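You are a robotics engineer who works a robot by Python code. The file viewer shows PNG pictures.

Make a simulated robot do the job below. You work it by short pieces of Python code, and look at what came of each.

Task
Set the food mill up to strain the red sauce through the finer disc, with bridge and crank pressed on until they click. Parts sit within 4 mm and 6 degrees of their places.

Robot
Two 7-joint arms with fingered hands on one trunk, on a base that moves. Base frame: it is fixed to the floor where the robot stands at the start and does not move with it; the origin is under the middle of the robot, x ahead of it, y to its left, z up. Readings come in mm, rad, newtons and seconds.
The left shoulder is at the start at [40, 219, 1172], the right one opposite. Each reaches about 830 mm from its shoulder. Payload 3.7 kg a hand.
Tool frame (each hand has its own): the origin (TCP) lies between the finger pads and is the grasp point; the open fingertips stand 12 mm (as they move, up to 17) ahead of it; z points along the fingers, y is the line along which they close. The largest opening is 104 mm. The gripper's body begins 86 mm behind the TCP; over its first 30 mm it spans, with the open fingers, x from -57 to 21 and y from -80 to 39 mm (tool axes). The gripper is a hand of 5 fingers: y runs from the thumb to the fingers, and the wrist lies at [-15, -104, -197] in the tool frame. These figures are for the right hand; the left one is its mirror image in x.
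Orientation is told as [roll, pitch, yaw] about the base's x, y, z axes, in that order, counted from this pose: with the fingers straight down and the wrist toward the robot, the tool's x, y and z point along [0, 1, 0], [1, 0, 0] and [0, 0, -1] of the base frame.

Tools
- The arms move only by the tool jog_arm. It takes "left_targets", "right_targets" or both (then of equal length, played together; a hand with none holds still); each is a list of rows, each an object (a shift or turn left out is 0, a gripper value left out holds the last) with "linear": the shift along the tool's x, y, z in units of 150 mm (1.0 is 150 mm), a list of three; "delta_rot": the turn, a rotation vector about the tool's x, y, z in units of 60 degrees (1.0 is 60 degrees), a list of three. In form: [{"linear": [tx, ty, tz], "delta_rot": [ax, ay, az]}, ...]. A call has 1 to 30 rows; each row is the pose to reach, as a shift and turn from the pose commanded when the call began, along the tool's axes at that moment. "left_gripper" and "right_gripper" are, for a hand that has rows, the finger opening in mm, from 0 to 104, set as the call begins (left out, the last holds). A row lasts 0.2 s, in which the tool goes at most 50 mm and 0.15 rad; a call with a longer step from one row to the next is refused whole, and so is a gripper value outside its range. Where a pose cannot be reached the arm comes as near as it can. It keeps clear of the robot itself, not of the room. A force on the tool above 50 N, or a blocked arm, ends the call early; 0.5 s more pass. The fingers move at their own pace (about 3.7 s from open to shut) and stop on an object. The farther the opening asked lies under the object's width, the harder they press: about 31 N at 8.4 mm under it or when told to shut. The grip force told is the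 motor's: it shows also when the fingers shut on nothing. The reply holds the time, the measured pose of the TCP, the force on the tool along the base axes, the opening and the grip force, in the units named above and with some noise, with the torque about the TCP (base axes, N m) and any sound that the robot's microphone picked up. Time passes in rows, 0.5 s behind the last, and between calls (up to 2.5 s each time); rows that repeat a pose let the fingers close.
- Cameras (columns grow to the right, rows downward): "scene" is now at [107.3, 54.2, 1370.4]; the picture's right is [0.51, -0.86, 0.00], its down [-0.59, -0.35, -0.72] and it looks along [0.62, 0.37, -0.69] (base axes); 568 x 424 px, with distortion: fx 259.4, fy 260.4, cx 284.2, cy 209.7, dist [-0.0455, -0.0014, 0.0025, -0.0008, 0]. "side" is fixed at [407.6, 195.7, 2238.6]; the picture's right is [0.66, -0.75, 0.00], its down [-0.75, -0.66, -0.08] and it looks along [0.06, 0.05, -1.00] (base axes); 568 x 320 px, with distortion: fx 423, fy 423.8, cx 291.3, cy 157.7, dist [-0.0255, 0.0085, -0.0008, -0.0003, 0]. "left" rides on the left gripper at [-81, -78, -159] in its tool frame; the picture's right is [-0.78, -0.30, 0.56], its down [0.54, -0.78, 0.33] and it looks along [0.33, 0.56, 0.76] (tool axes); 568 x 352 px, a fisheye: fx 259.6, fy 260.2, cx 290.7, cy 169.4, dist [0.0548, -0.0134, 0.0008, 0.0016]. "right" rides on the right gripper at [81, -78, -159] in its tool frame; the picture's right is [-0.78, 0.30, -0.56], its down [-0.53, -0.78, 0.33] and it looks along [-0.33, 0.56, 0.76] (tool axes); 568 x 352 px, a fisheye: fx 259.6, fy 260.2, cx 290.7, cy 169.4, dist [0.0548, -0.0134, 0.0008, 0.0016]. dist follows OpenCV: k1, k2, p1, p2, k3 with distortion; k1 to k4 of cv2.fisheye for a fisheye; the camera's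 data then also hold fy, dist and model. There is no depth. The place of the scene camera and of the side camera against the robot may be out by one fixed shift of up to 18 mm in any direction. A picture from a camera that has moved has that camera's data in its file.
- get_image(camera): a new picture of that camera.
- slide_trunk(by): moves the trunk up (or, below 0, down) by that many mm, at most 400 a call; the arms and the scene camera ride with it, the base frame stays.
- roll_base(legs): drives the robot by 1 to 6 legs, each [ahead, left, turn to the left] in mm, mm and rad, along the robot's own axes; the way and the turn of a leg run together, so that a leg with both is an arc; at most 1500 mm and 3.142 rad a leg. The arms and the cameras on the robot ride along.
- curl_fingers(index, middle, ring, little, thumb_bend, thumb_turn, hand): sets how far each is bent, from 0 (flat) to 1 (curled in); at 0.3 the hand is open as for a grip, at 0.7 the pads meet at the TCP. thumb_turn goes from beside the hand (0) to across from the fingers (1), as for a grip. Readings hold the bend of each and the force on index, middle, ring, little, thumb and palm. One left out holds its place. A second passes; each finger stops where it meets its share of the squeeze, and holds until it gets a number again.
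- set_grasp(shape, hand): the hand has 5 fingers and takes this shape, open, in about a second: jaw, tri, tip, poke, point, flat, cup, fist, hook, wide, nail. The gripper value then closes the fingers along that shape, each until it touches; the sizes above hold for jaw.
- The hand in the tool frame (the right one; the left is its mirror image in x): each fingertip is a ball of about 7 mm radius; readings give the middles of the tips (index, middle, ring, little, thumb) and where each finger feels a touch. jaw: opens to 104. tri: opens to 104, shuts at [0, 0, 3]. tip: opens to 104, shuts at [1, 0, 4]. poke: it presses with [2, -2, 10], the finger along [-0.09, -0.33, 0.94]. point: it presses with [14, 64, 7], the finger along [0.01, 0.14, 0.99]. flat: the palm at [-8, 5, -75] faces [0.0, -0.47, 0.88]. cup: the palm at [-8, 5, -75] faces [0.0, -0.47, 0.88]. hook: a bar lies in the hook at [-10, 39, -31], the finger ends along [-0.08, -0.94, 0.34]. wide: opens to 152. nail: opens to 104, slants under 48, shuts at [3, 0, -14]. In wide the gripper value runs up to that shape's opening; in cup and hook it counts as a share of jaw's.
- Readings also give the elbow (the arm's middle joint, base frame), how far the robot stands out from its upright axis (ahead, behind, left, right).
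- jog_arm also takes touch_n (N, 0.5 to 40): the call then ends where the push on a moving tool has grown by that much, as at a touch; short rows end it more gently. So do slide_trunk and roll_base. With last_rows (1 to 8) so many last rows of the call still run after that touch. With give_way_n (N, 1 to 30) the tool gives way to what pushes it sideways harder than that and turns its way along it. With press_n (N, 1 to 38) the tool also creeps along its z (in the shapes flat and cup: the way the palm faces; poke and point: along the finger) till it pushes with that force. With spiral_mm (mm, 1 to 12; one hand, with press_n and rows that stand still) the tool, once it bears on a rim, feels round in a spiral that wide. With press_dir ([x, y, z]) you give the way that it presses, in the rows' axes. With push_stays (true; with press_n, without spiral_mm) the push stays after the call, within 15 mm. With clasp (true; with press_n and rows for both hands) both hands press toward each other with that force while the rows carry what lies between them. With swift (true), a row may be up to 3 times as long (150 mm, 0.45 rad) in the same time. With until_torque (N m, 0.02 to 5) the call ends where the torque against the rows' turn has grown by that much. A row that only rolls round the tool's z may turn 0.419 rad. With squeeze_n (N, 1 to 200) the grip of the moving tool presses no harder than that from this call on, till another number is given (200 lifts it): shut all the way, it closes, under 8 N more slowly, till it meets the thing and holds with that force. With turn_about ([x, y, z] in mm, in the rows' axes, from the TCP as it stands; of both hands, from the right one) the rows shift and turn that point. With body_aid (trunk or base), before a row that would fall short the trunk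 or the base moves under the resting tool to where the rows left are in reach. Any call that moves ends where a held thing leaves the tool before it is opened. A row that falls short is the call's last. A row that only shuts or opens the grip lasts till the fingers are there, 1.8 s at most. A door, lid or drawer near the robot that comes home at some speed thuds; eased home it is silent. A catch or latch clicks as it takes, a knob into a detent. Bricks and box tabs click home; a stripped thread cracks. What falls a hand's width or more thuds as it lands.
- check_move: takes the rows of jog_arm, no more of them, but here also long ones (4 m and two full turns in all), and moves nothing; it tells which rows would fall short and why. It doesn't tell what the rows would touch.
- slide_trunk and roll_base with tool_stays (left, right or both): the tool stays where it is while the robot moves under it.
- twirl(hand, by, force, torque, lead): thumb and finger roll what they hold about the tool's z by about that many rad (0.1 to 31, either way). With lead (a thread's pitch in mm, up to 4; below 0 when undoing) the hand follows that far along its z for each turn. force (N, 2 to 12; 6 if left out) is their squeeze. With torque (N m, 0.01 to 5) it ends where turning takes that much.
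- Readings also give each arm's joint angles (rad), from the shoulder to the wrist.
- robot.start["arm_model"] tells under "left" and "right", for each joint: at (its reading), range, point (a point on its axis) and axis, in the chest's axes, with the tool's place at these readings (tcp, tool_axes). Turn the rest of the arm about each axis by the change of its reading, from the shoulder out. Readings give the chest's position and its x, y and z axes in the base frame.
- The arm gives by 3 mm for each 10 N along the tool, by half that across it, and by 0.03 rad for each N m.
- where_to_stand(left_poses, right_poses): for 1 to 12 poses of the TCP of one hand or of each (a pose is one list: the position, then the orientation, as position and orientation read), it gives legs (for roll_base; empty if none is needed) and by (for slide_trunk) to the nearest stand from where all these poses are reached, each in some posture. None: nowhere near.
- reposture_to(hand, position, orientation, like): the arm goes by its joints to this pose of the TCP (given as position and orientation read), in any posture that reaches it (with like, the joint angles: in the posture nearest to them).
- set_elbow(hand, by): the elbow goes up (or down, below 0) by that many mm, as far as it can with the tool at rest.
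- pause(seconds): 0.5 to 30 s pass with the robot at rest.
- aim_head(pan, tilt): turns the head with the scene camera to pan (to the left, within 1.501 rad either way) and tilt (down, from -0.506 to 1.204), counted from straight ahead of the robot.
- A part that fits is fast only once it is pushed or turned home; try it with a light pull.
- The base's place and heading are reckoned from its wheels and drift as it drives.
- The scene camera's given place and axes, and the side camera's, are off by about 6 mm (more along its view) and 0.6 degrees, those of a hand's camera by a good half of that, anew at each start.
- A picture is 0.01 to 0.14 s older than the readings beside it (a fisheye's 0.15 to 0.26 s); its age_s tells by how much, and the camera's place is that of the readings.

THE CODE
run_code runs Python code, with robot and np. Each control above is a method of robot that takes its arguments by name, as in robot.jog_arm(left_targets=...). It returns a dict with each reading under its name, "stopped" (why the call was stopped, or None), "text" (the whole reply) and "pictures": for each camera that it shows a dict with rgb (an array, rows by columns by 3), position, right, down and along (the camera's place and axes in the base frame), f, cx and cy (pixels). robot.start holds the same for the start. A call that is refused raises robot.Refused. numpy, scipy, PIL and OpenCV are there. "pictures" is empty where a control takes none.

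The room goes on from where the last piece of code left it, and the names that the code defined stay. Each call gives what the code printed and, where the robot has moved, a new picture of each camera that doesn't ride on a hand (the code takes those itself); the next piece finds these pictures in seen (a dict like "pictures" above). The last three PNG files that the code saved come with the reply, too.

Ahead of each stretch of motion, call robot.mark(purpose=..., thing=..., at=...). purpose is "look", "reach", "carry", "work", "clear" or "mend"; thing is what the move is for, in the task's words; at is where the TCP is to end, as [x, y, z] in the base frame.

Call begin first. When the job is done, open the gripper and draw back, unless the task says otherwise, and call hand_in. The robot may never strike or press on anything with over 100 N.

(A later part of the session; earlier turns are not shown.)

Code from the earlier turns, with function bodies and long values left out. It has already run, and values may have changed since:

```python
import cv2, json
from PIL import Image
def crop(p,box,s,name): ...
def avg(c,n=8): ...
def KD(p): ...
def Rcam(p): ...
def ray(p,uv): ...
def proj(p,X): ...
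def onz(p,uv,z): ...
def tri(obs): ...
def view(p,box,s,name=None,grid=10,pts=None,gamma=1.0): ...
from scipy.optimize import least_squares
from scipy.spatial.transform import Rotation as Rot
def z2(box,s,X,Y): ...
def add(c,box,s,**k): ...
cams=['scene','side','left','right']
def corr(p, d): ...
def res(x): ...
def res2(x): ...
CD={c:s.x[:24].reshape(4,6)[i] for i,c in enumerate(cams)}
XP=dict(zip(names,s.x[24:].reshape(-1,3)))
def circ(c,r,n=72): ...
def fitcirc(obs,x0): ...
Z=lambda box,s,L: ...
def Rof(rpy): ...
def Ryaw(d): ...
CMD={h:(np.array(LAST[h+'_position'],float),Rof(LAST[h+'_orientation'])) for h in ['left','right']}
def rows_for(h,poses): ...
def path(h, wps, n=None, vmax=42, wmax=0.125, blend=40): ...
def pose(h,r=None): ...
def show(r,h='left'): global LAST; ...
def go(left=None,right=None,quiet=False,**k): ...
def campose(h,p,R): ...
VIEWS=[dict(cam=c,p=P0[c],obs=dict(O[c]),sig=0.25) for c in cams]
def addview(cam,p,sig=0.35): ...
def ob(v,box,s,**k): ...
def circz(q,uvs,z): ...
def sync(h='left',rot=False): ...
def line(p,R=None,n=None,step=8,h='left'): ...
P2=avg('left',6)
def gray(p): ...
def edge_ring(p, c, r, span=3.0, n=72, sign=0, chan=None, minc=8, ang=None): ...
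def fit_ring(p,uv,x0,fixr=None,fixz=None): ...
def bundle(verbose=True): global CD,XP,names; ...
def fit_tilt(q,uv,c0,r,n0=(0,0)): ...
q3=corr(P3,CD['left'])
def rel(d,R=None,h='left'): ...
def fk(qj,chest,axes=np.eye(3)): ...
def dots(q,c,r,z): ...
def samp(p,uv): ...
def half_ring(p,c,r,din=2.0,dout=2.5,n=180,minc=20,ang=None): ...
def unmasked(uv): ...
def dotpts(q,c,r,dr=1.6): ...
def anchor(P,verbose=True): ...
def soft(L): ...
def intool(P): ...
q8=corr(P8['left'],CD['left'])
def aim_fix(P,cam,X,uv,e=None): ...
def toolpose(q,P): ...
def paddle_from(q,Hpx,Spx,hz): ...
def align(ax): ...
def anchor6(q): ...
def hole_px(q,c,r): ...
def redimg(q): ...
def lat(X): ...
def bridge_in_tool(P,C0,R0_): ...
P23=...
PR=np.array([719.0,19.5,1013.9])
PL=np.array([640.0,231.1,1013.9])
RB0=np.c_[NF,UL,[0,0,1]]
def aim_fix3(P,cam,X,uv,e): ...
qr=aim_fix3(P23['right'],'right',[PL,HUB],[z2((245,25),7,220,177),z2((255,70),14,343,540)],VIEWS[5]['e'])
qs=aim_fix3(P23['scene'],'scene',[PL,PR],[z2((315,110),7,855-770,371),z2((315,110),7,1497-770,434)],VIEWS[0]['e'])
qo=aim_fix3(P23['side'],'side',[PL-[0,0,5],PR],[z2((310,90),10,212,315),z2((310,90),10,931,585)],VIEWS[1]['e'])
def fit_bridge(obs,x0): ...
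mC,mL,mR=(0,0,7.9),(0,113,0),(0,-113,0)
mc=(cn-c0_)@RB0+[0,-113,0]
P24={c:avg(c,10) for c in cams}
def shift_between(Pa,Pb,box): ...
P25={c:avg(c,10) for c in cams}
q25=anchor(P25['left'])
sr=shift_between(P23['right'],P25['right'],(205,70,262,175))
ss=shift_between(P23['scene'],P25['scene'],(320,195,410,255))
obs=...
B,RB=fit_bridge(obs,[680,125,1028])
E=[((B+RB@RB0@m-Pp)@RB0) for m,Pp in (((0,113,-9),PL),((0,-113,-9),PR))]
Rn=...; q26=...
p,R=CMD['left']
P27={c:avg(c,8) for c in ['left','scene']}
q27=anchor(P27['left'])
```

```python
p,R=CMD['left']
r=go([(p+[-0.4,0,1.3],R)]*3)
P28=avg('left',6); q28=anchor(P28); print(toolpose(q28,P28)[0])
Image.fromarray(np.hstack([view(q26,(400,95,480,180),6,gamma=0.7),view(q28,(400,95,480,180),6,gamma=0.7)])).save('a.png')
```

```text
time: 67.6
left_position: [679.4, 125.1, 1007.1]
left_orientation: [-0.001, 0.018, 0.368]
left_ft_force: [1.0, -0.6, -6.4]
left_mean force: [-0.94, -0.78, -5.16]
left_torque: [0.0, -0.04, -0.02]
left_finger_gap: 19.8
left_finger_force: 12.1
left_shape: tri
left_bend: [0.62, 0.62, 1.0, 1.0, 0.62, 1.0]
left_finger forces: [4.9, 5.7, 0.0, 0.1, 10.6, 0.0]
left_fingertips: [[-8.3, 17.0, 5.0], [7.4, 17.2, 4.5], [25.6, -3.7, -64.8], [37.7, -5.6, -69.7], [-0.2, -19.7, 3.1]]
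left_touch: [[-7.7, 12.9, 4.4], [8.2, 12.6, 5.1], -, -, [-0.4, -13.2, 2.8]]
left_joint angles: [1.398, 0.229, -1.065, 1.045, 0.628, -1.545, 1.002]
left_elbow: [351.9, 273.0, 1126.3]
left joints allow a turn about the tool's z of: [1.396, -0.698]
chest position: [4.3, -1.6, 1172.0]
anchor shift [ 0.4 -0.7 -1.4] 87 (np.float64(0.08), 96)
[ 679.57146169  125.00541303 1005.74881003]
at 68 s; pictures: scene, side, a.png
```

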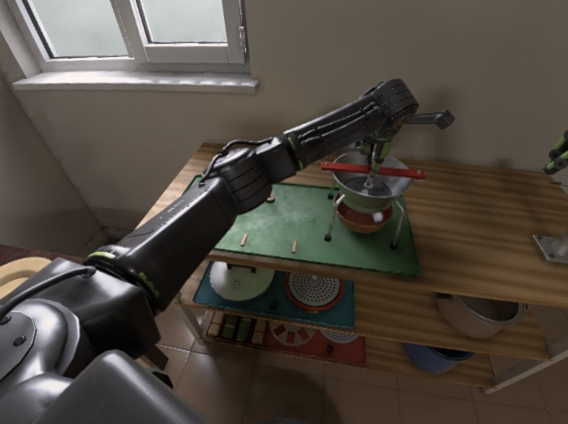

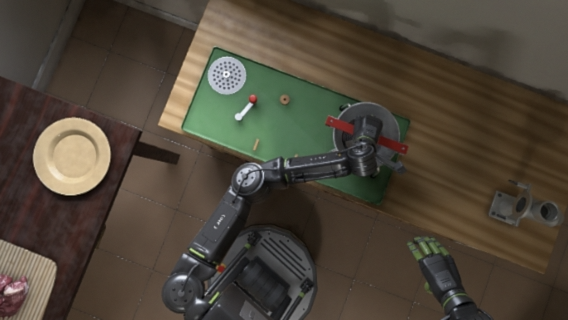

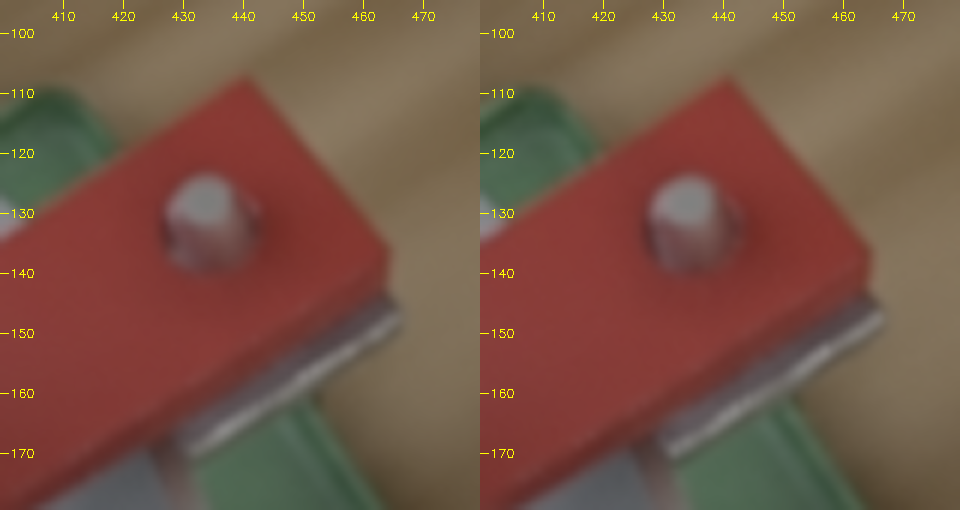

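```python
robot.mark(purpose='clear',thing='bridge',at=[679,125,1080])
p,R=CMD['left']
L=[(p+[0.2,0,-2.8],R)]*3+[(p+[0,0,z],R) for z in (6,26,52)]+[(p+[-8,14,76],R)]
r=go(L,left_gripper=46)
robot.mark(purpose='reach',thing='crank',at=[475.7,478.7,843])
L=path('left',[((560,330,1075),Ryaw(35)),((475.7,478.7,965),Ryaw(45)),((475.7,478.7,900),Ryaw(45))])
L+=[(np.array([475.7,478.7,z]),Ryaw(45)) for z in (892,888,887.5)]
c=robot.check_move(left_targets=rows_for('left',L))['text']; print(len(L),c[:60])
if c.startswith('every row') and not r['stopped']:
    r=go(L)
    P29={c:avg(c,10) for c in cams}; q29=corr(P29['left'],CD['left'])
    view(q29,(240,90,440,300),6,'a.png',pts=proj(q29,circ(XP['chub'],12.6,24)))
    Image.fromarray(np.hstack([view(P29['right'],(245,25,355,145),7,gamma=0.8),view(P29['scene'],(315,110,440,230),7,gamma=0.8)])).save('c.png')
```

```text
time: 69.6
left_position: [670.9, 138.9, 1086.2]
left_orientation: [-0.001, 0.019, 0.368]
left_ft_force: [-0.1, 0.2, -0.7]
left_torque: [-0.04, 0.01, 0.01]
left_finger_gap: 45.5
left_finger_force: 0.1
left_shape: tri
left_bend: [0.52, 0.52, 0.95, 0.96, 0.54, 1.0]
left_finger forces: [0.1, 0.0, 0.1, 0.1, 0.0, 0.1]
left_fingertips: [[-8.3, 31.0, 4.4], [9.6, 30.0, 4.2], [24.6, -7.0, -55.0], [37.0, -7.3, -62.0], [-0.9, -31.5, 2.4]]
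left_joint angles: [1.517, 0.241, -1.0, 1.047, 0.672, -1.665, 0.927]
left_elbow: [353.5, 277.2, 1169.2]
left joints allow a turn about the tool's z of: [1.396, -0.698]
chest position: [3.6, -0.6, 1173.0]
17 every row is in reach
left fingertips at the last pose, as n
time: 74.0
left_position: [478.2, 477.7, 889.1]
left_orientation: [-0.004, 0.001, 0.79]
left_ft_force: [-0.4, 0.3, -0.8]
left_torque: [0.01, 0.04, 0.01]
left_finger_gap: 45.5
left_finger_force: 0.0
left_shape: tri
left_bend: [0.52, 0.52, 0.95, 0.96, 0.54, 1.0]
left_finger forces: [0.0, 0.0, 0.0, 0.1, 0.0, 0.0]
left_fingertips: [[-8.3, 31.0, 4.4], [9.6, 30.0, 4.2], [24.6, -7.0, -55.0], [37.0, -7.3, -62.0], [-0.9, -31.5, 2.4]]
left_joint angles: [0.782, 1.306, -0.916, 1.801, 0.735, -1.309, 1.335]
left_elbow: [117.3, 524.0, 1108.6]
left joints allow a turn about the tool's z of: [2.793, -2.443]
chest position: [2.1, 0.6, 1171.5]
at 74 s; pictures: scene, side, a.png, c.png
```

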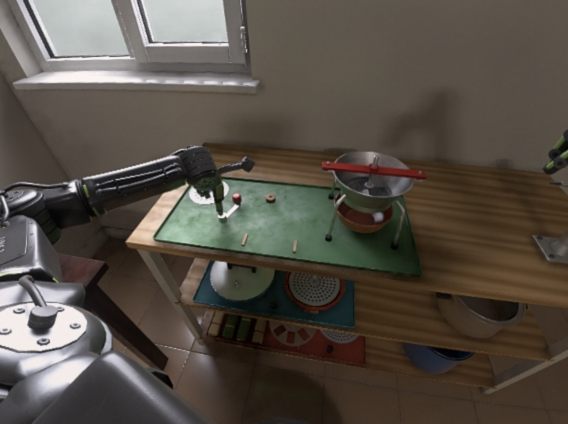

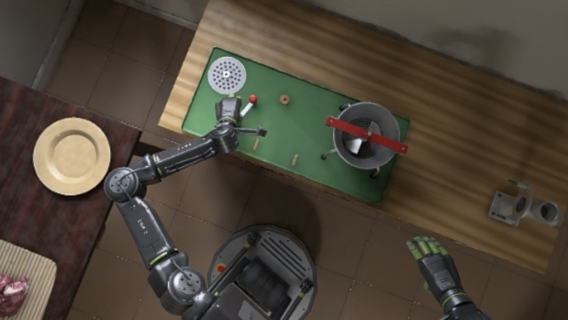

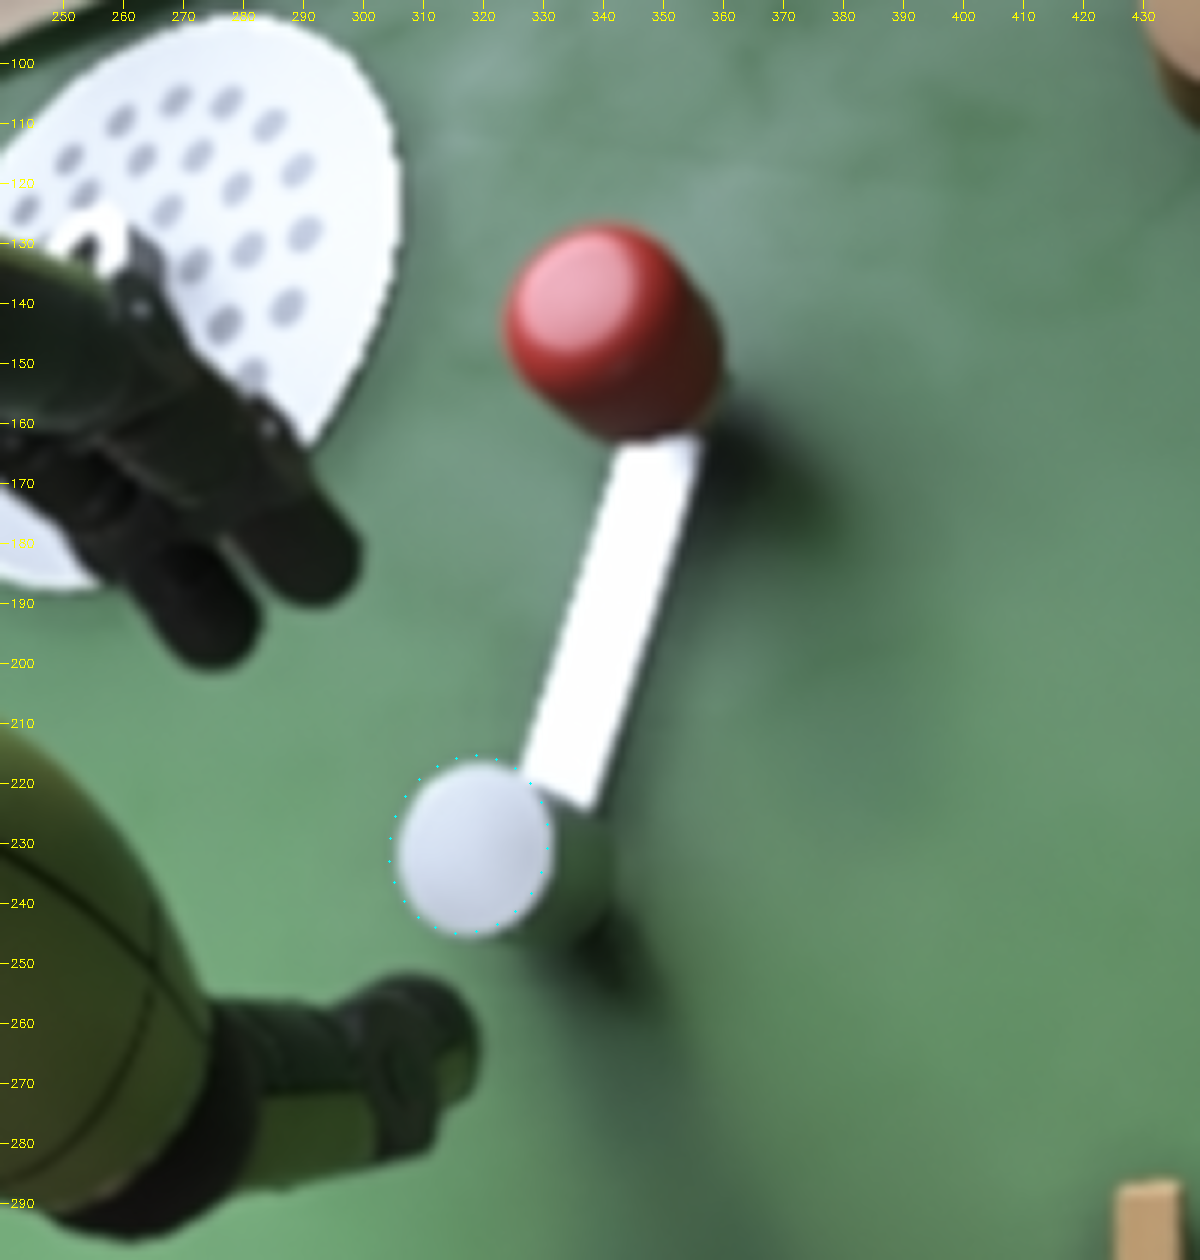

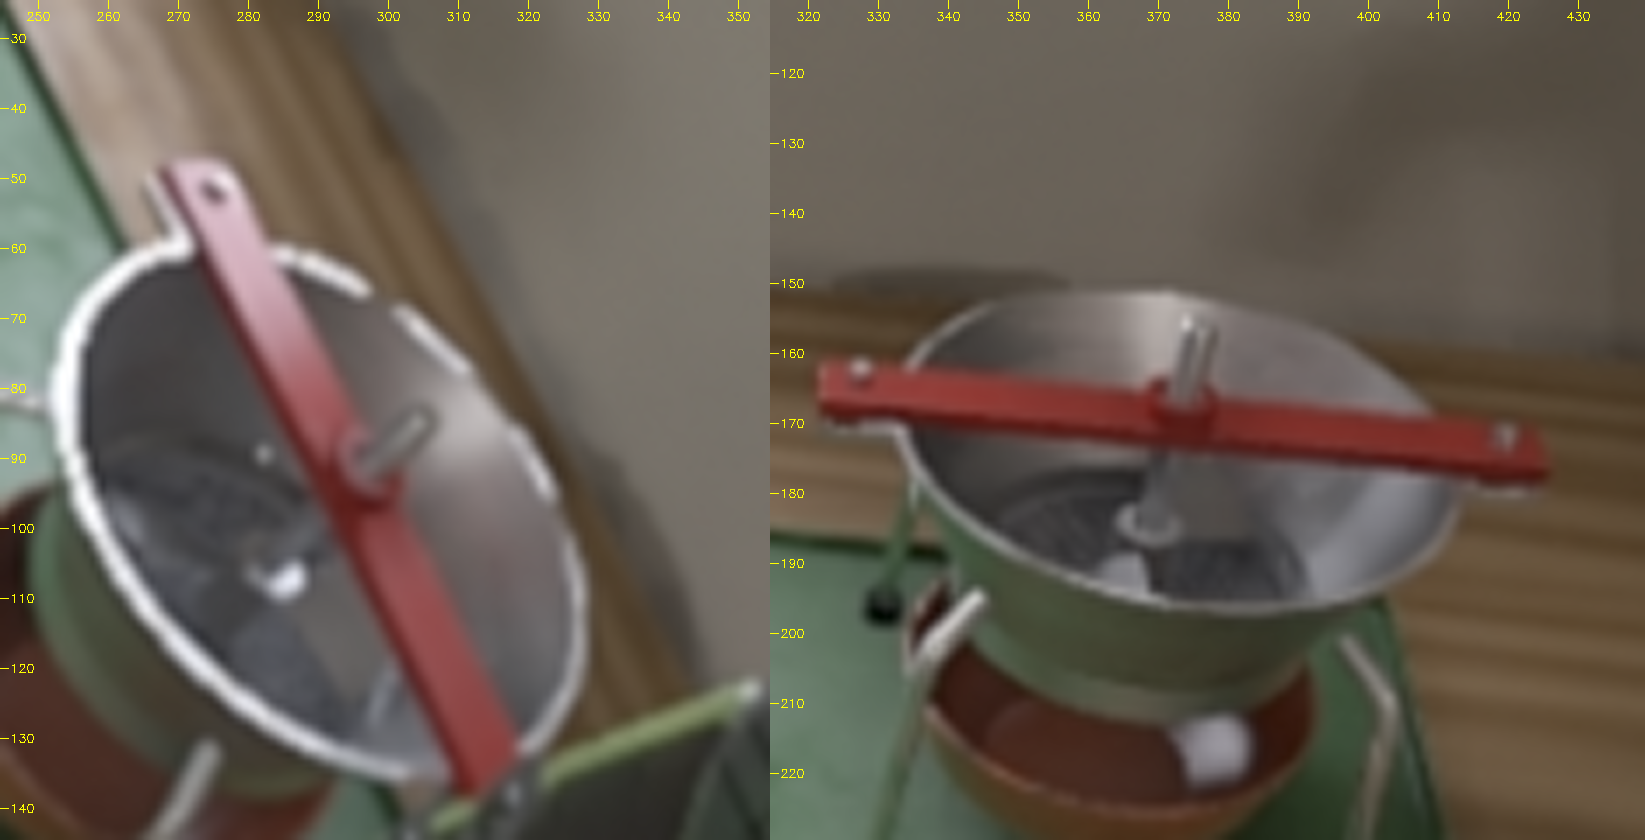

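```python
def ringfit(q,c,r,fixr=None,din=2.2,dout=2.2,ang=None):
    c=np.array(c,float)
    for it in range(4):
        uv=half_ring(q,c,r,din=din,dout=dout,n=90,ang=ang); f=fit_ring(q,uv,[*c,r],fixz=c[2]); c=f[0][:3]
    if fixr: f=fit_ring(q,uv,[*c,r],fixr=fixr)
    return f,uv
f,uv=ringfit(q29,XP['chub'],12.7); print(f); CH=f[0][:3]
print(ringfit(corr(P2,CD['left']),XP['chub'],12.7)[0],ringfit(q3,XP['chub'],12.7)[0])
eL=np.array(Z((240,90),6,[(521,760),(614,455)])); eR=np.array(Z((240,90),6,[(595,800),(701,450)]))
for z in (836,834,832,830,828):
    a=onz(q29,eL,z); b=onz(q29,eR,z); u=(a[1]-a[0])+(b[1]-b[0]); u/=np.linalg.norm(u); n=np.array([-u[1],u[0],0])
    print(z,((a-CH)@n).round(1),((b-CH)@n).round(1),np.degrees(np.arctan2(u[1],u[0])).round(1))
KN,e=tri([(q29,z2((240,90),6,578,295)),(VIEWS[6]['q'],z2((200,0),4,617,133))]); print('knob',KN,e)
print(tri([(q29,z2((240,90),6,578,295)),(q8,z2((270,150),8,188,1235))]))
for z in (868,870,872): print(onz(q29,z2((240,90),6,578,295),z)-CH)
pN,RN=toolpose(q29,P29['left']); print(pN,RN.T@(CH-pN),CMD['left'][0])
```

```text
(array([475.44, 477.28, 846.81,  12.28]), np.float64(0.08), 84)
(array([476.59, 478.97, 846.81,  12.36]), np.float64(0.09), 79) (array([475.84, 477.1 , 846.81,  12.46]), np.float64(0.11), 79)
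836 [2.9 3.1] [-10.5 -10.7] 1.9
834 [4.  4.2] [-9.6 -9.8] 1.9
832 [5.1 5.3] [-8.6 -8.8] 1.9
830 [6.2 6.4] [-7.7 -7.9] 1.9
828 [7.2 7.4] [-6.8 -7. ] 1.9
knob [552.85672653 481.93769952 861.32292755] [array([0.2, 0.2]), array([-0.3, -0.1])]
(array([552.19436479, 481.29492626, 863.68481944]), [array([-0.5, -0.2]), array([0.4, 0. ])])
[74.93033262  0.76694878 21.19      ]
[74.14307333 -0.47882165 23.19      ]
[73.35581404 -1.72459208 25.19      ]
[475.81879675 477.58803973 887.56512188] [ 0.18894895 -0.40362333 40.75560969] [475.7 478.7 887.5]
at 74 s; pictures: none, as the robot has not moved
```

```python
p,R=CMD['left']
r=go(soft(line(p+R@[0,-0.4,44.7],n=3)))
P30=avg('left',6); f,uv=ringfit(intool(P30),(0,0,-4),12.3,din=3,dout=3); print(f)
off=np.clip(f[0][:2]-[0.3,0.3],-2.5,2.5) if f[1]<0.3 else np.zeros(2)
p,R=CMD['left']
r=go([(p+R@[off[0],off[1],0],R)]*6,left_gripper=10,squeeze_n=13)
P31=avg('left',8); f,uv=ringfit(intool(P31),(0,0,-4),12.3,din=3,dout=3); print(f)
Image.fromarray(np.hstack([view(P30,(240,80,360,270),6),view(P31,(240,80,360,270),6,pts=uv)])).save('a.png')
```

```text
time: 75.1
left_position: [475.2, 478.6, 844.3]
left_orientation: [-0.004, 0.001, 0.79]
left_ft_force: [0.1, -0.2, 1.3]
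left_torque: [0.0, 0.01, -0.01]
left_finger_gap: 45.5
left_finger_force: 0.0
left_shape: tri
left_bend: [0.52, 0.52, 0.95, 0.96, 0.54, 1.0]
left_finger forces: [0.1, 0.0, 0.1, 0.0, 0.1, 0.1]
left_fingertips: [[-8.3, 31.0, 4.4], [9.6, 30.0, 4.2], [24.6, -7.0, -55.0], [37.0, -7.3, -62.0], [-0.9, -31.5, 2.4]]
left_joint angles: [0.709, 1.269, -0.948, 1.756, 0.66, -1.225, 1.391]
left_elbow: [118.1, 517.9, 1097.0]
left joints allow a turn about the tool's z of: [2.618, -2.443]
chest position: [2.2, 0.7, 1171.5]
(array([-1.05, -0.57, -4.  , 11.91]), np.float64(0.12), 88)
time: 76.7
left_position: [476.4, 477.8, 844.2]
left_orientation: [-0.004, 0.001, 0.79]
left_ft_force: [0.1, -0.6, -1.1]
left_mean force: [0.04, 0.2, 0.25]
left_torque: [0.02, -0.03, -0.02]
left_finger_gap: 17.1
left_finger_force: 8.3
left_shape: tri
left_bend: [0.64, 0.63, 1.0, 1.0, 0.64, 1.0]
left_finger forces: [3.3, 4.9, 0.0, 0.0, 7.9, 0.0]
left_fingertips: [[-7.1, 15.4, 4.5], [7.7, 17.0, 3.9], [25.4, -6.6, -63.6], [36.4, -6.4, -69.4], [-0.4, -15.6, 2.8]]
left_touch: [[-5.8, 9.8, 4.1], [7.4, 11.9, 3.9], -, -, [1.1, -10.2, 2.7]]
left_joint angles: [0.709, 1.265, -0.948, 1.758, 0.658, -1.23, 1.393]
left_elbow: [121.8, 518.7, 1093.9]
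left joints allow a turn about the tool's z of: [2.618, -2.443]
chest position: [2.2, 0.7, 1171.5]
(array([ 1.73,  2.66, -4.  , 12.21]), np.float64(0.09), 90)
at 77 s; pictures: scene, side, a.png
```

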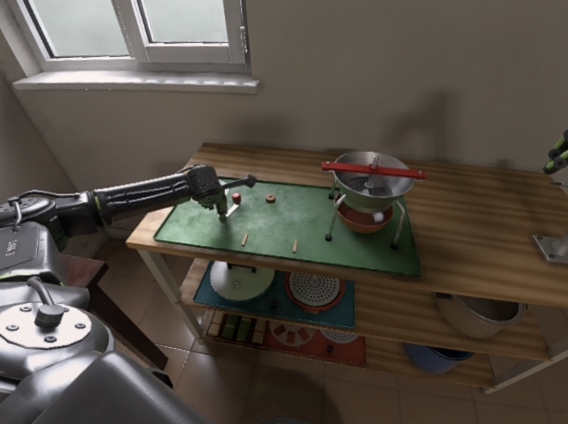

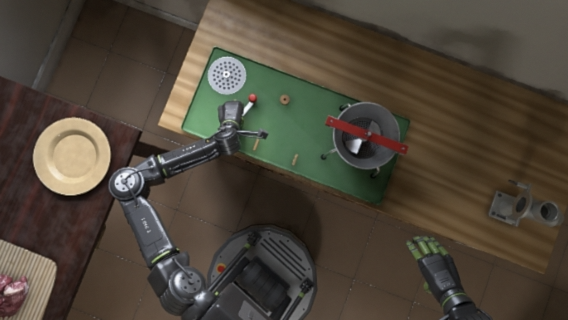

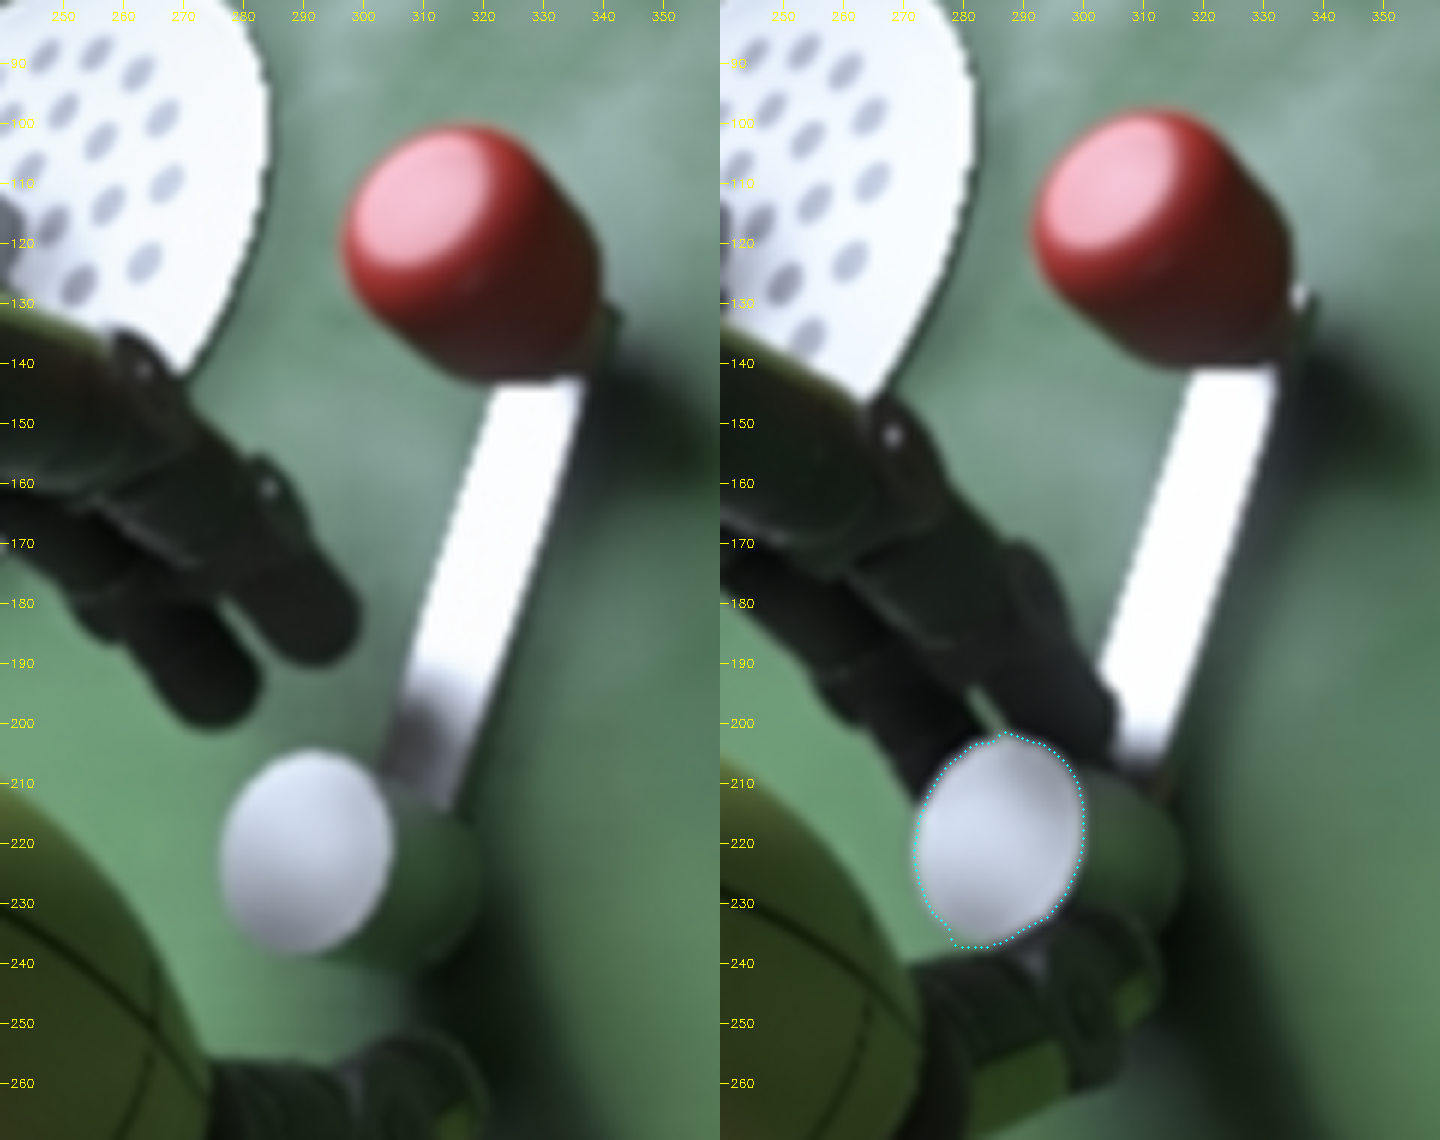

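```python
robot.mark(purpose='carry',thing='crank',at=[679,124,1043])
p,R=CMD['left']
L=[(p+[0,0,z],R) for z in (3,12)]
c0=CMD['left']; CMD['left']=L[-1]
L+=path('left',[(p+[0,0,110],R),((560,335,1100),Ryaw(32)),((678.5,123,1105),Ryaw(20)),((678.5,123,1088),Ryaw(20))],vmax=34,blend=32); CMD['left']=c0
L+=[(np.array([678.5,123,z]),Ryaw(20)) for z in (1081,1077,1075.5,1075)]
c=robot.check_move(left_targets=rows_for('left',L))['text']; print(len(L),c[:60])
if c.startswith('every row'):
    r=go(L)
    P32={c:avg(c,10) for c in cams}
    q32=anchor(P32['left'])
    view(q32,(230,80,390,280),7,'a.png',pts=list(uv[::3]),gamma=0.8)
    Image.fromarray(np.hstack([view(P32['right'],(275,45,365,125),9,gamma=0.8),view(P32['scene'],(340,110,430,190),9,gamma=0.8)])).save('c.png')
    view(P32['side'],(310,90,420,190),8,'b.png',gamma=0.8)
```

```text
26 every row is in reach
left fingertips at the last pose, as n
time: 82.8
left_position: [679.0, 123.7, 1076.5]
left_orientation: [0.0, -0.006, 0.348]
left_ft_force: [-0.4, 0.3, -0.7]
left_torque: [-0.04, 0.01, 0.0]
left_finger_gap: 17.8
left_finger_force: 8.5
left_shape: tri
left_bend: [0.65, 0.63, 1.0, 1.0, 0.63, 1.0]
left_finger forces: [3.0, 5.5, 0.1, 0.0, 7.7, 0.0]
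left_fingertips: [[-9.6, 14.2, 3.7], [7.5, 16.2, 4.0], [24.4, -2.8, -66.2], [36.7, -5.1, -70.7], [-0.4, -15.6, 2.8]]
left_touch: [[-5.7, 10.1, 3.0], [7.2, 11.6, 2.7], -, -, [1.0, -11.0, 2.9]]
left_joint angles: [1.496, 0.197, -1.004, 1.014, 0.63, -1.62, 0.929]
left_elbow: [354.9, 262.7, 1158.9]
left joints allow a turn about the tool's z of: [1.396, -0.698]
chest position: [4.0, -0.3, 1175.4]
anchor shift [-0.3 -0.2 -1.9] 110 (np.float64(0.07), 114)
at 83 s; pictures: scene, side, a.png, c.png, b.png
```

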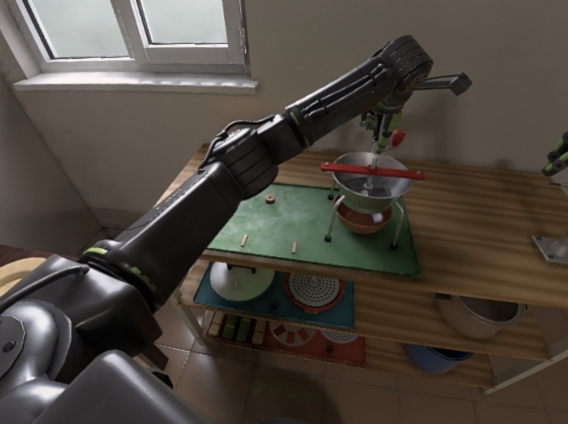

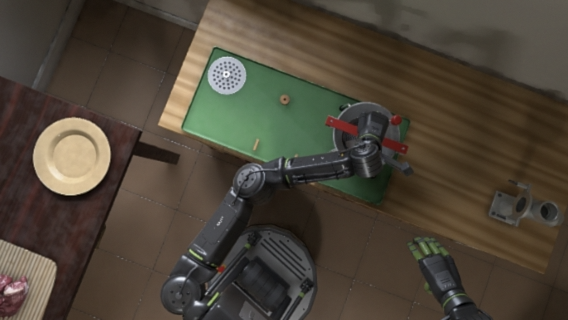

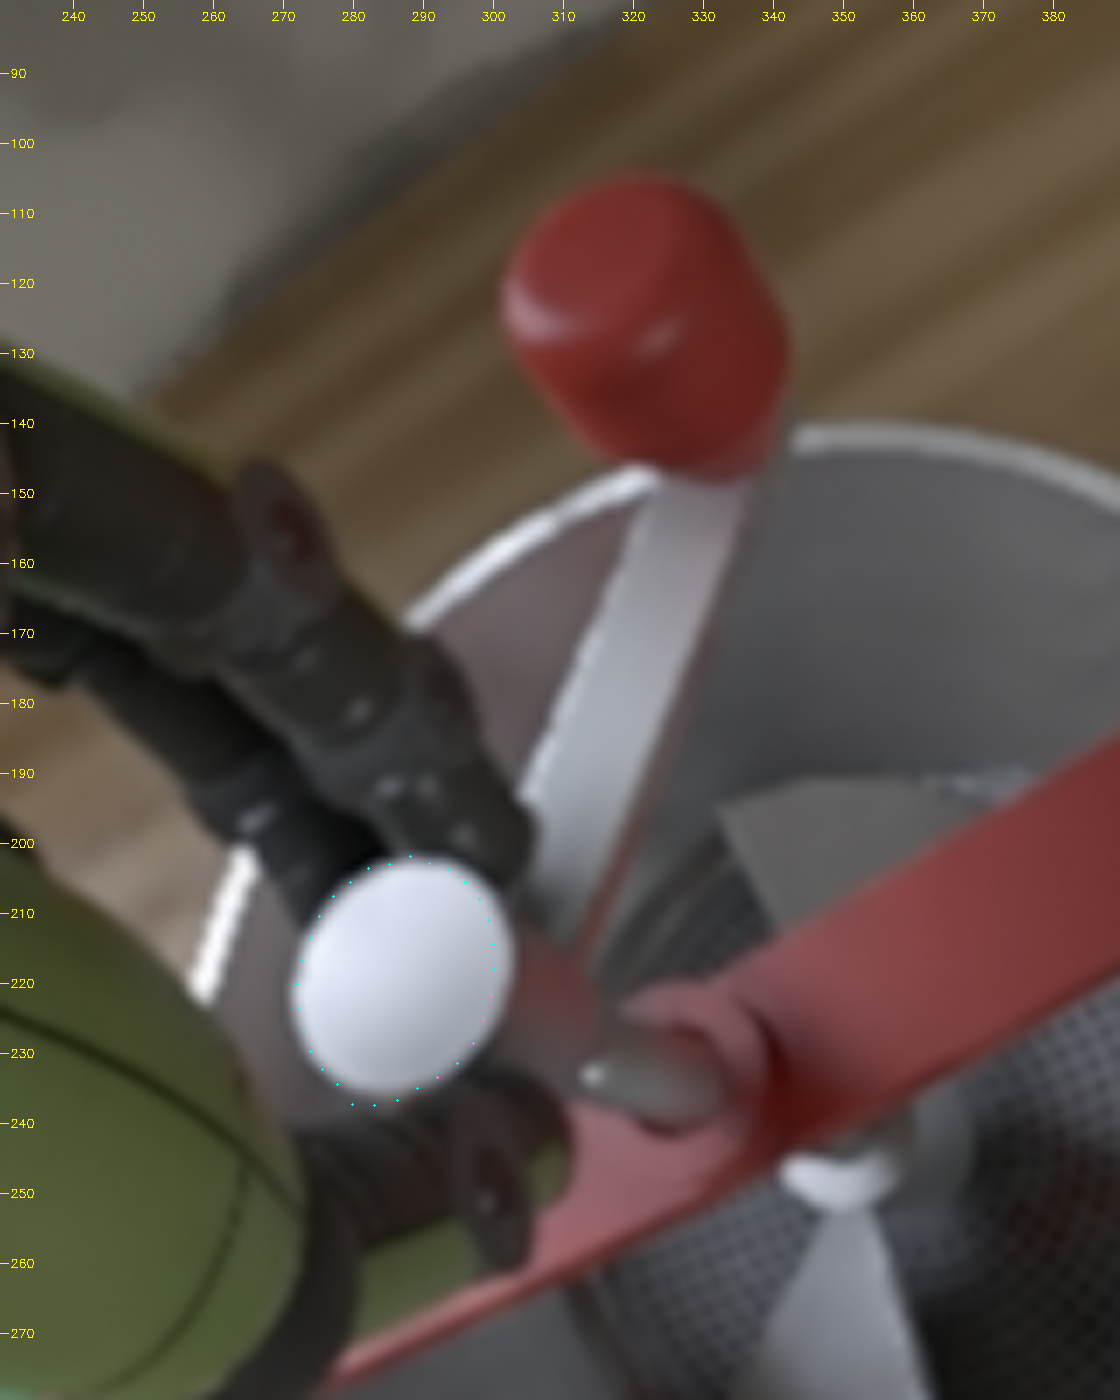

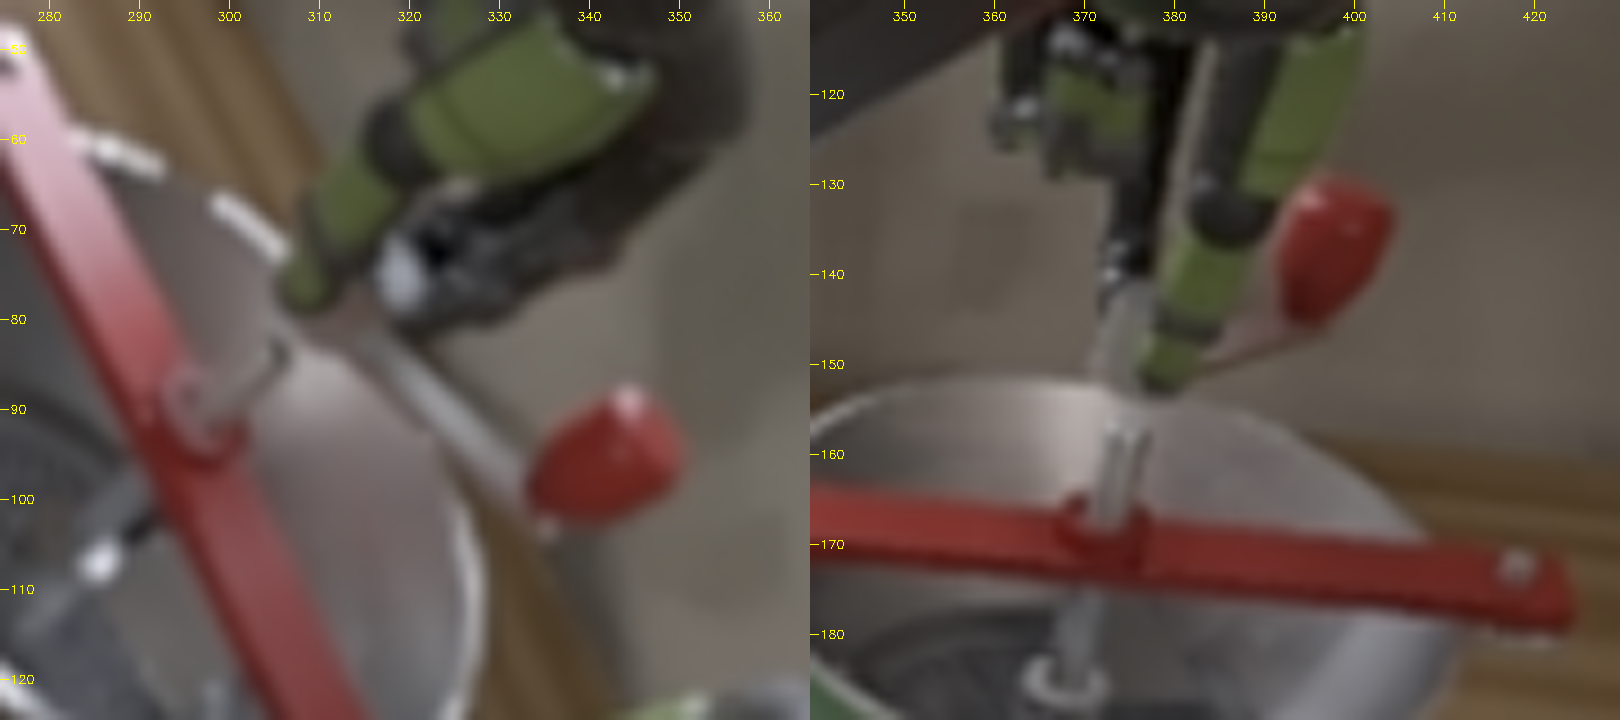

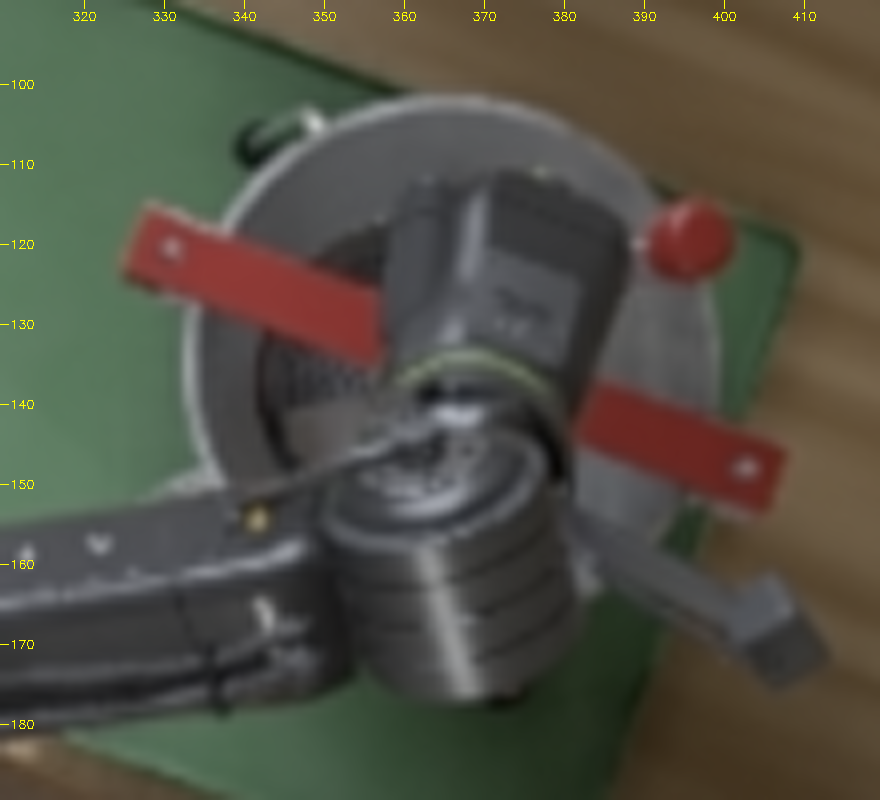

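```python
def redcent(q,X,rad_mm=26):
    c=proj(q,X); rad=rad_mm*q['f']/np.linalg.norm(X-q['position']); s=6
    x0,y0=[max(0,int(v-rad-2)) for v in c]; x1,y1=[int(v+rad+3) for v in c]
    g=cv2.resize(np.ascontiguousarray(q['f64'][y0:y1,x0:x1]),None,fx=s,fy=s,interpolation=cv2.INTER_CUBIC)
    m=((g[...,0]-g[...,1])/(g[...,0]+g[...,1]+10)>THR).astype(np.uint8)
    cs,_=cv2.findContours(m,cv2.RETR_EXTERNAL,cv2.CHAIN_APPROX_NONE); h=cv2.convexHull(max(cs,key=cv2.contourArea)); mm=cv2.moments(h)
    return np.array([x0+(mm['m10']/mm['m00']+0.5)/s-0.5,y0+(mm['m01']/mm['m00']+0.5)/s-0.5])
THR=0.03
K0=np.array([552.5,481.5,849.]); vs=[VIEWS[i]['q'] for i in (0,1,2,3,4,5,6)]
K0,e=tri([(v,redcent(v,K0)) for v in vs]); print(K0,K0-XP['chub'],e)
mK=np.array([np.linalg.norm((K0-XP['chub'])[:2]),0,(K0-XP['chub'])[2]])
def moved(q0,Pa,Pb,box):
    s_=shift_between(Pa,Pb,box); qq=dict(q0); qq['f64']=Pb['f64']; qq['cx']=q0['cx']+float(s_[0]); qq['cy']=q0['cy']+float(s_[1]); return qq
def others(P): return [moved(qr,P23['right'],P['right'],(205,70,262,175)),moved(qs,P23['scene'],P['scene'],(320,195,410,255)),dict(qo,f64=P['side']['f64'])]
def fit_crank(q,P,armL,armR,x0):
    global THR
    THR=0.27
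    f,uvh=ringfit(q,x0[:3],12.3,din=3,dout=3)
    Kg=x0[:3]+Rot.from_euler('xyz',x0[3:]).apply(mK); vs=[q]+others(P); kp=[redcent(v,Kg,30) for v in vs]
    print('knob',tri(list(zip(vs,kp))))
    def res(x):
        R=Rot.from_euler('xyz',x[3:]).as_matrix(); o=R.T@(q['position']-x[:3])
        def on(uv,z): d=ray(q,uv)@R; return o+d*((z-o[2])/d[:,2])[:,None]
        h=on(uvh,0); rr=np.hypot(h[:,0],h[:,1])
        return np.r_[(rr-rr.mean())/0.4,(rr.mean()-12.3)/0.15,(on(armL,-18.2)[:,1]-7)/0.35,(on(armR,-18.2)[:,1]+7)/0.35,np.concatenate([(proj(v,x[:3]+R@mK)-k)/s for v,k,s in zip(vs,kp,(0.8,0.5,0.5,0.3))]),(x[2]-x0[2])/0.8]
    s=least_squares(res,x0,x_scale=[1,1,1,.01,.01,.01],loss='soft_l1'); R=Rot.from_euler('xyz',s.x[3:]).as_matrix()
    sd=np.sqrt(np.diag(np.linalg.inv(s.jac.T@s.jac)))
    print('hub top',s.x[:3].round(2),'rpy',np.degrees(s.x[3:]).round(2),'mouth',(s.x[:3]-22.5*R[:,2]).round(2),'sd',sd[:3].round(2),np.degrees(sd[3:]).round(2),s.fun[len(uvh):].round(1))
    return s.x,R
pN,RN=toolpose(q32,P32['left']); print(pN)
armL=np.array(Z((230,80),7,[(642,510),(581,650),(522,790)])); armR=np.array(Z((230,80),7,[(738,510),(660,730),(590,905)]))
xC,RC=fit_crank(q32,P32,armL,armR,np.r_[pN+RN@[1.5,2.5,-4.3],0,0,np.radians(-26)])
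def crank_pts(x):
    R=Rot.from_euler('xyz',x[3:]).as_matrix()
    m=np.vstack([circ((0,0,0),12.3,24),circ((0,0,-22.5),12.3,24),[(a,b,-18.2) for a in range(12,80,8) for b in (-7,7)],[mK]]); return x[:3]+m@R.T
SH=np.array([679.3,124.6,1042.7])
A=np.vstack([crank_pts(xC),circ(SH,5,12),circ(SH-[0,0,27],6,16)])
view(q32,(255,100,355,260),9,'a.png',pts=proj(q32,A),gamma=0.8)
o=others(P32)
Image.fromarray(np.hstack([view(o[0],(285,55,360,115),11,gamma=0.8,pts=proj(o[0],A)),view(o[1],(345,120,420,180),11,gamma=0.8,pts=proj(o[1],A))])).save('c.png')
```

```text
[551.6163494  481.81237877 852.58344781] [75.92223814  3.14966492  5.77491692] [array([0.1, 0.1]), array([-0.,  0.]), array([0.4, 0.5]), array([0.2, 0.3]), array([-0.6,  0.3]), array([0. , 0.3]), array([-2.2, -2.3])]
[ 679.59039796  122.91099473 1074.38582752]
knob (array([ 751.38974964,   94.22870803, 1071.98565711]), [array([ 0.9, -0.3]), array([0.4, 0. ]), array([-0.1,  0. ]), array([-0.4,  0. ])])
hub top [ 681.67  124.9  1078.04] rpy [  3.09   7.95 -23.48] mouth [ 679.3   127.25 1055.79] sd [0.24 0.58 0.84] [0.56 0.65 0.52] [ 0.6 -0.7  0.  -0.3  4.1  0.4 -0.2  0.1 -1.1  1.5 -0.7  0.  -0.8 -1.
 -0.2 -0.8]
at 83 s; pictures: a.png, c.png
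```

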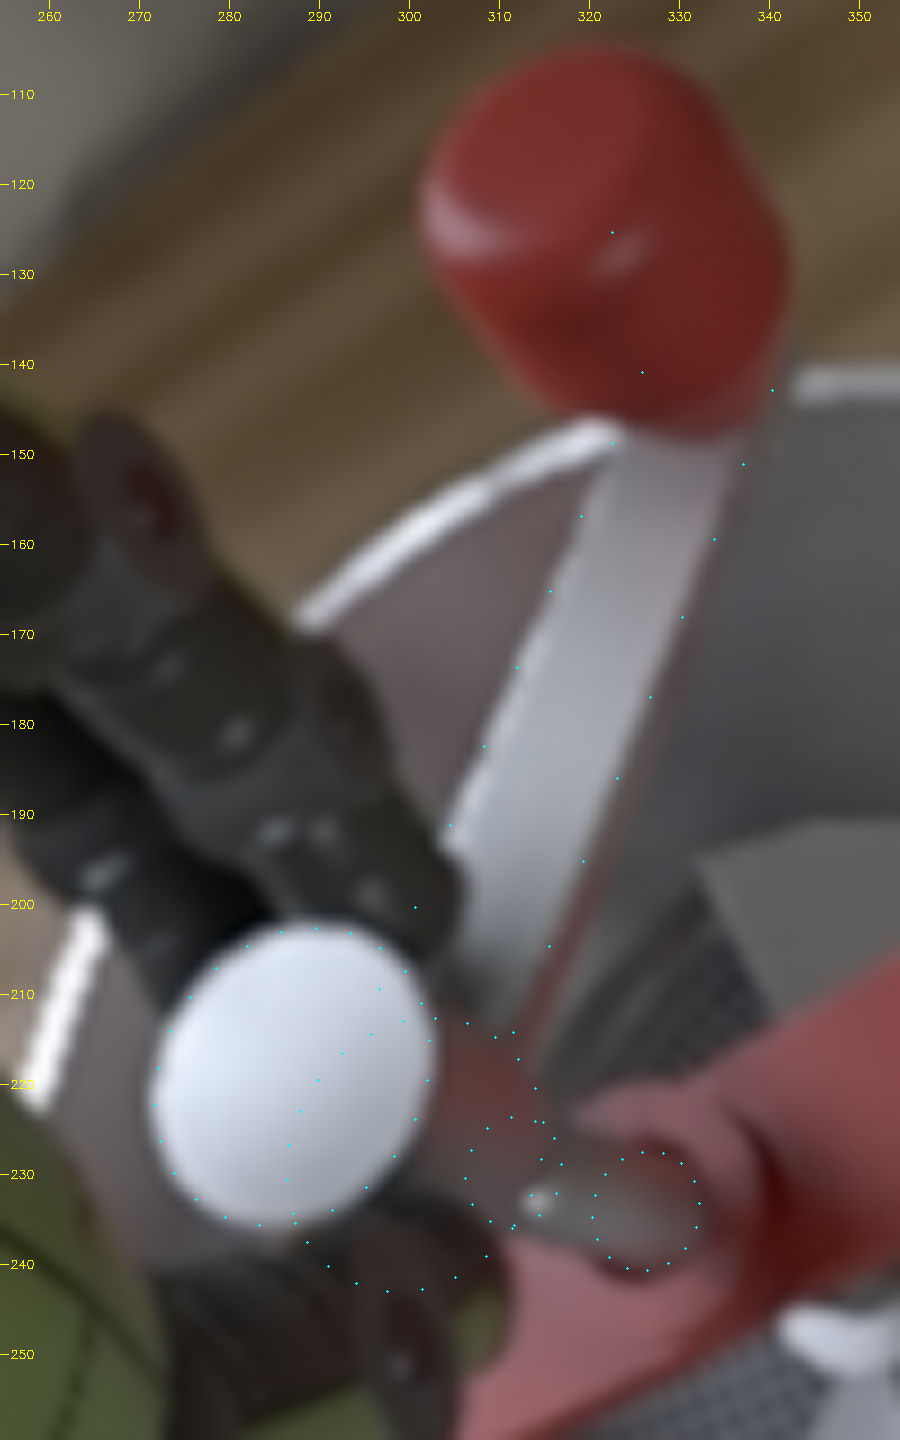

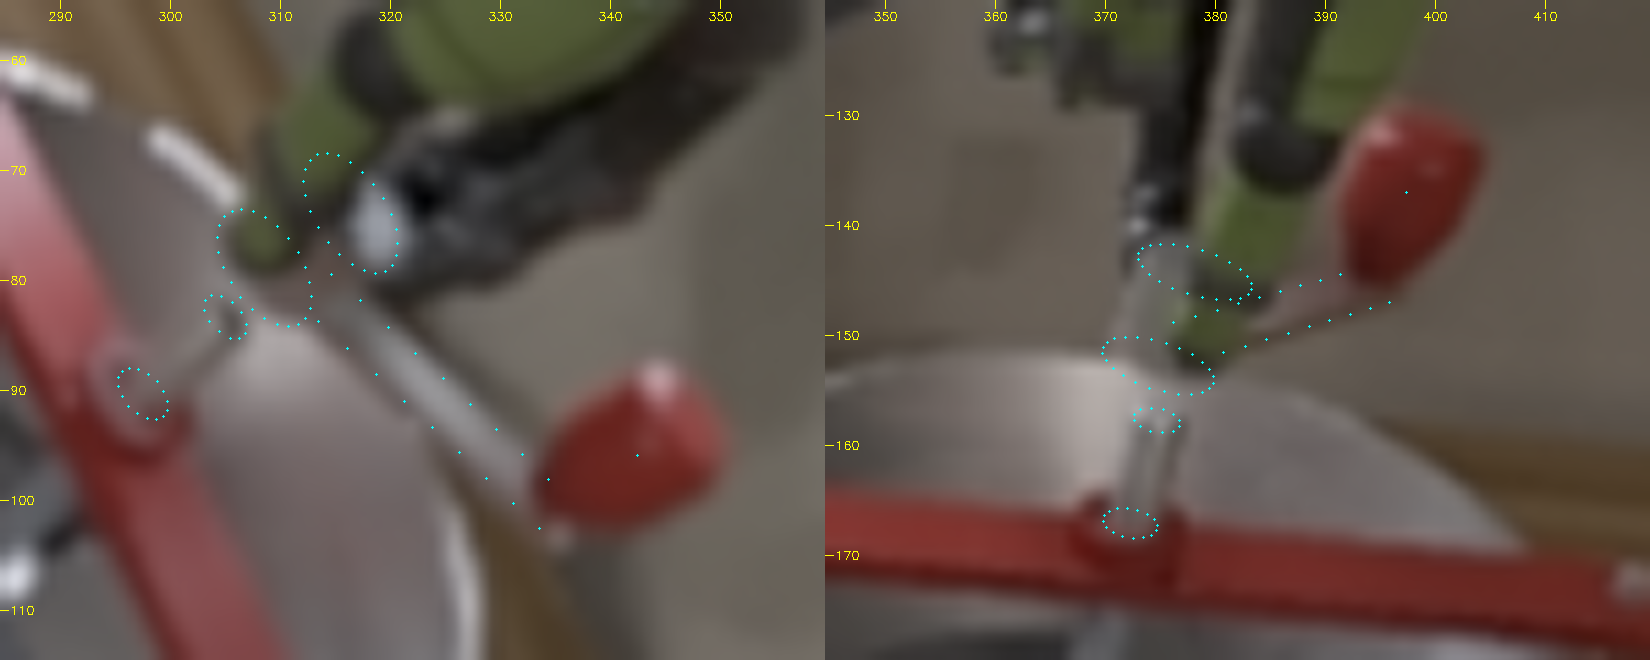

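```python
dR=align(RC[:,2]); mouth=xC[:3]-22.5*RC[:,2]; pn=SH+[0,0,4.5]+dR@(pN-mouth)
tgt=(CMD['left'][0]+pn-pN,dR@CMD['left'][1]); print(tgt[0])
L=line(*tgt,n=10); L=[L[2],L[6],L[8],L[9],L[9]]
r=go(L,left_gripper=6,squeeze_n=13)
P33={c:avg(c,10) for c in cams}
q33=anchor(P33['left'])
view(q33,(230,80,390,280),7,'a.png',pts=list(armL)+list(armR)+list(proj(q32,crank_pts(xC)[:24])),gamma=0.8);
```

```text
[ 676.51673782  122.31630137 1066.68742595]
time: 83.9
left_position: [678.2, 121.9, 1067.9]
left_orientation: [-0.133, -0.06, 0.354]
left_ft_force: [0.3, -0.2, -0.6]
left_torque: [0.01, 0.03, 0.01]
left_finger_gap: 17.8
left_finger_force: 9.0
left_shape: tri
left_bend: [0.65, 0.63, 1.0, 1.0, 0.63, 1.0]
left_finger forces: [2.9, 5.5, 0.0, 0.0, 7.7, 0.0]
left_fingertips: [[-9.6, 14.2, 3.7], [7.5, 16.2, 4.0], [24.4, -2.8, -66.2], [36.7, -5.1, -70.7], [-0.4, -15.6, 2.8]]
left_touch: [[-5.8, 11.0, 3.0], [6.7, 11.9, 2.7], -, -, [0.3, -10.2, 3.0]]
left_joint angles: [1.428, 0.298, -0.993, 1.199, 0.646, -1.552, 1.052]
left_elbow: [347.0, 296.4, 1138.7]
left joints allow a turn about the tool's z of: [1.571, -0.873]
chest position: [3.4, -0.7, 1172.6]
anchor shift [-0.3  0.8  0.1] 98 (np.float64(0.09), 107)
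at 84 s; pictures: scene, side, a.png
```

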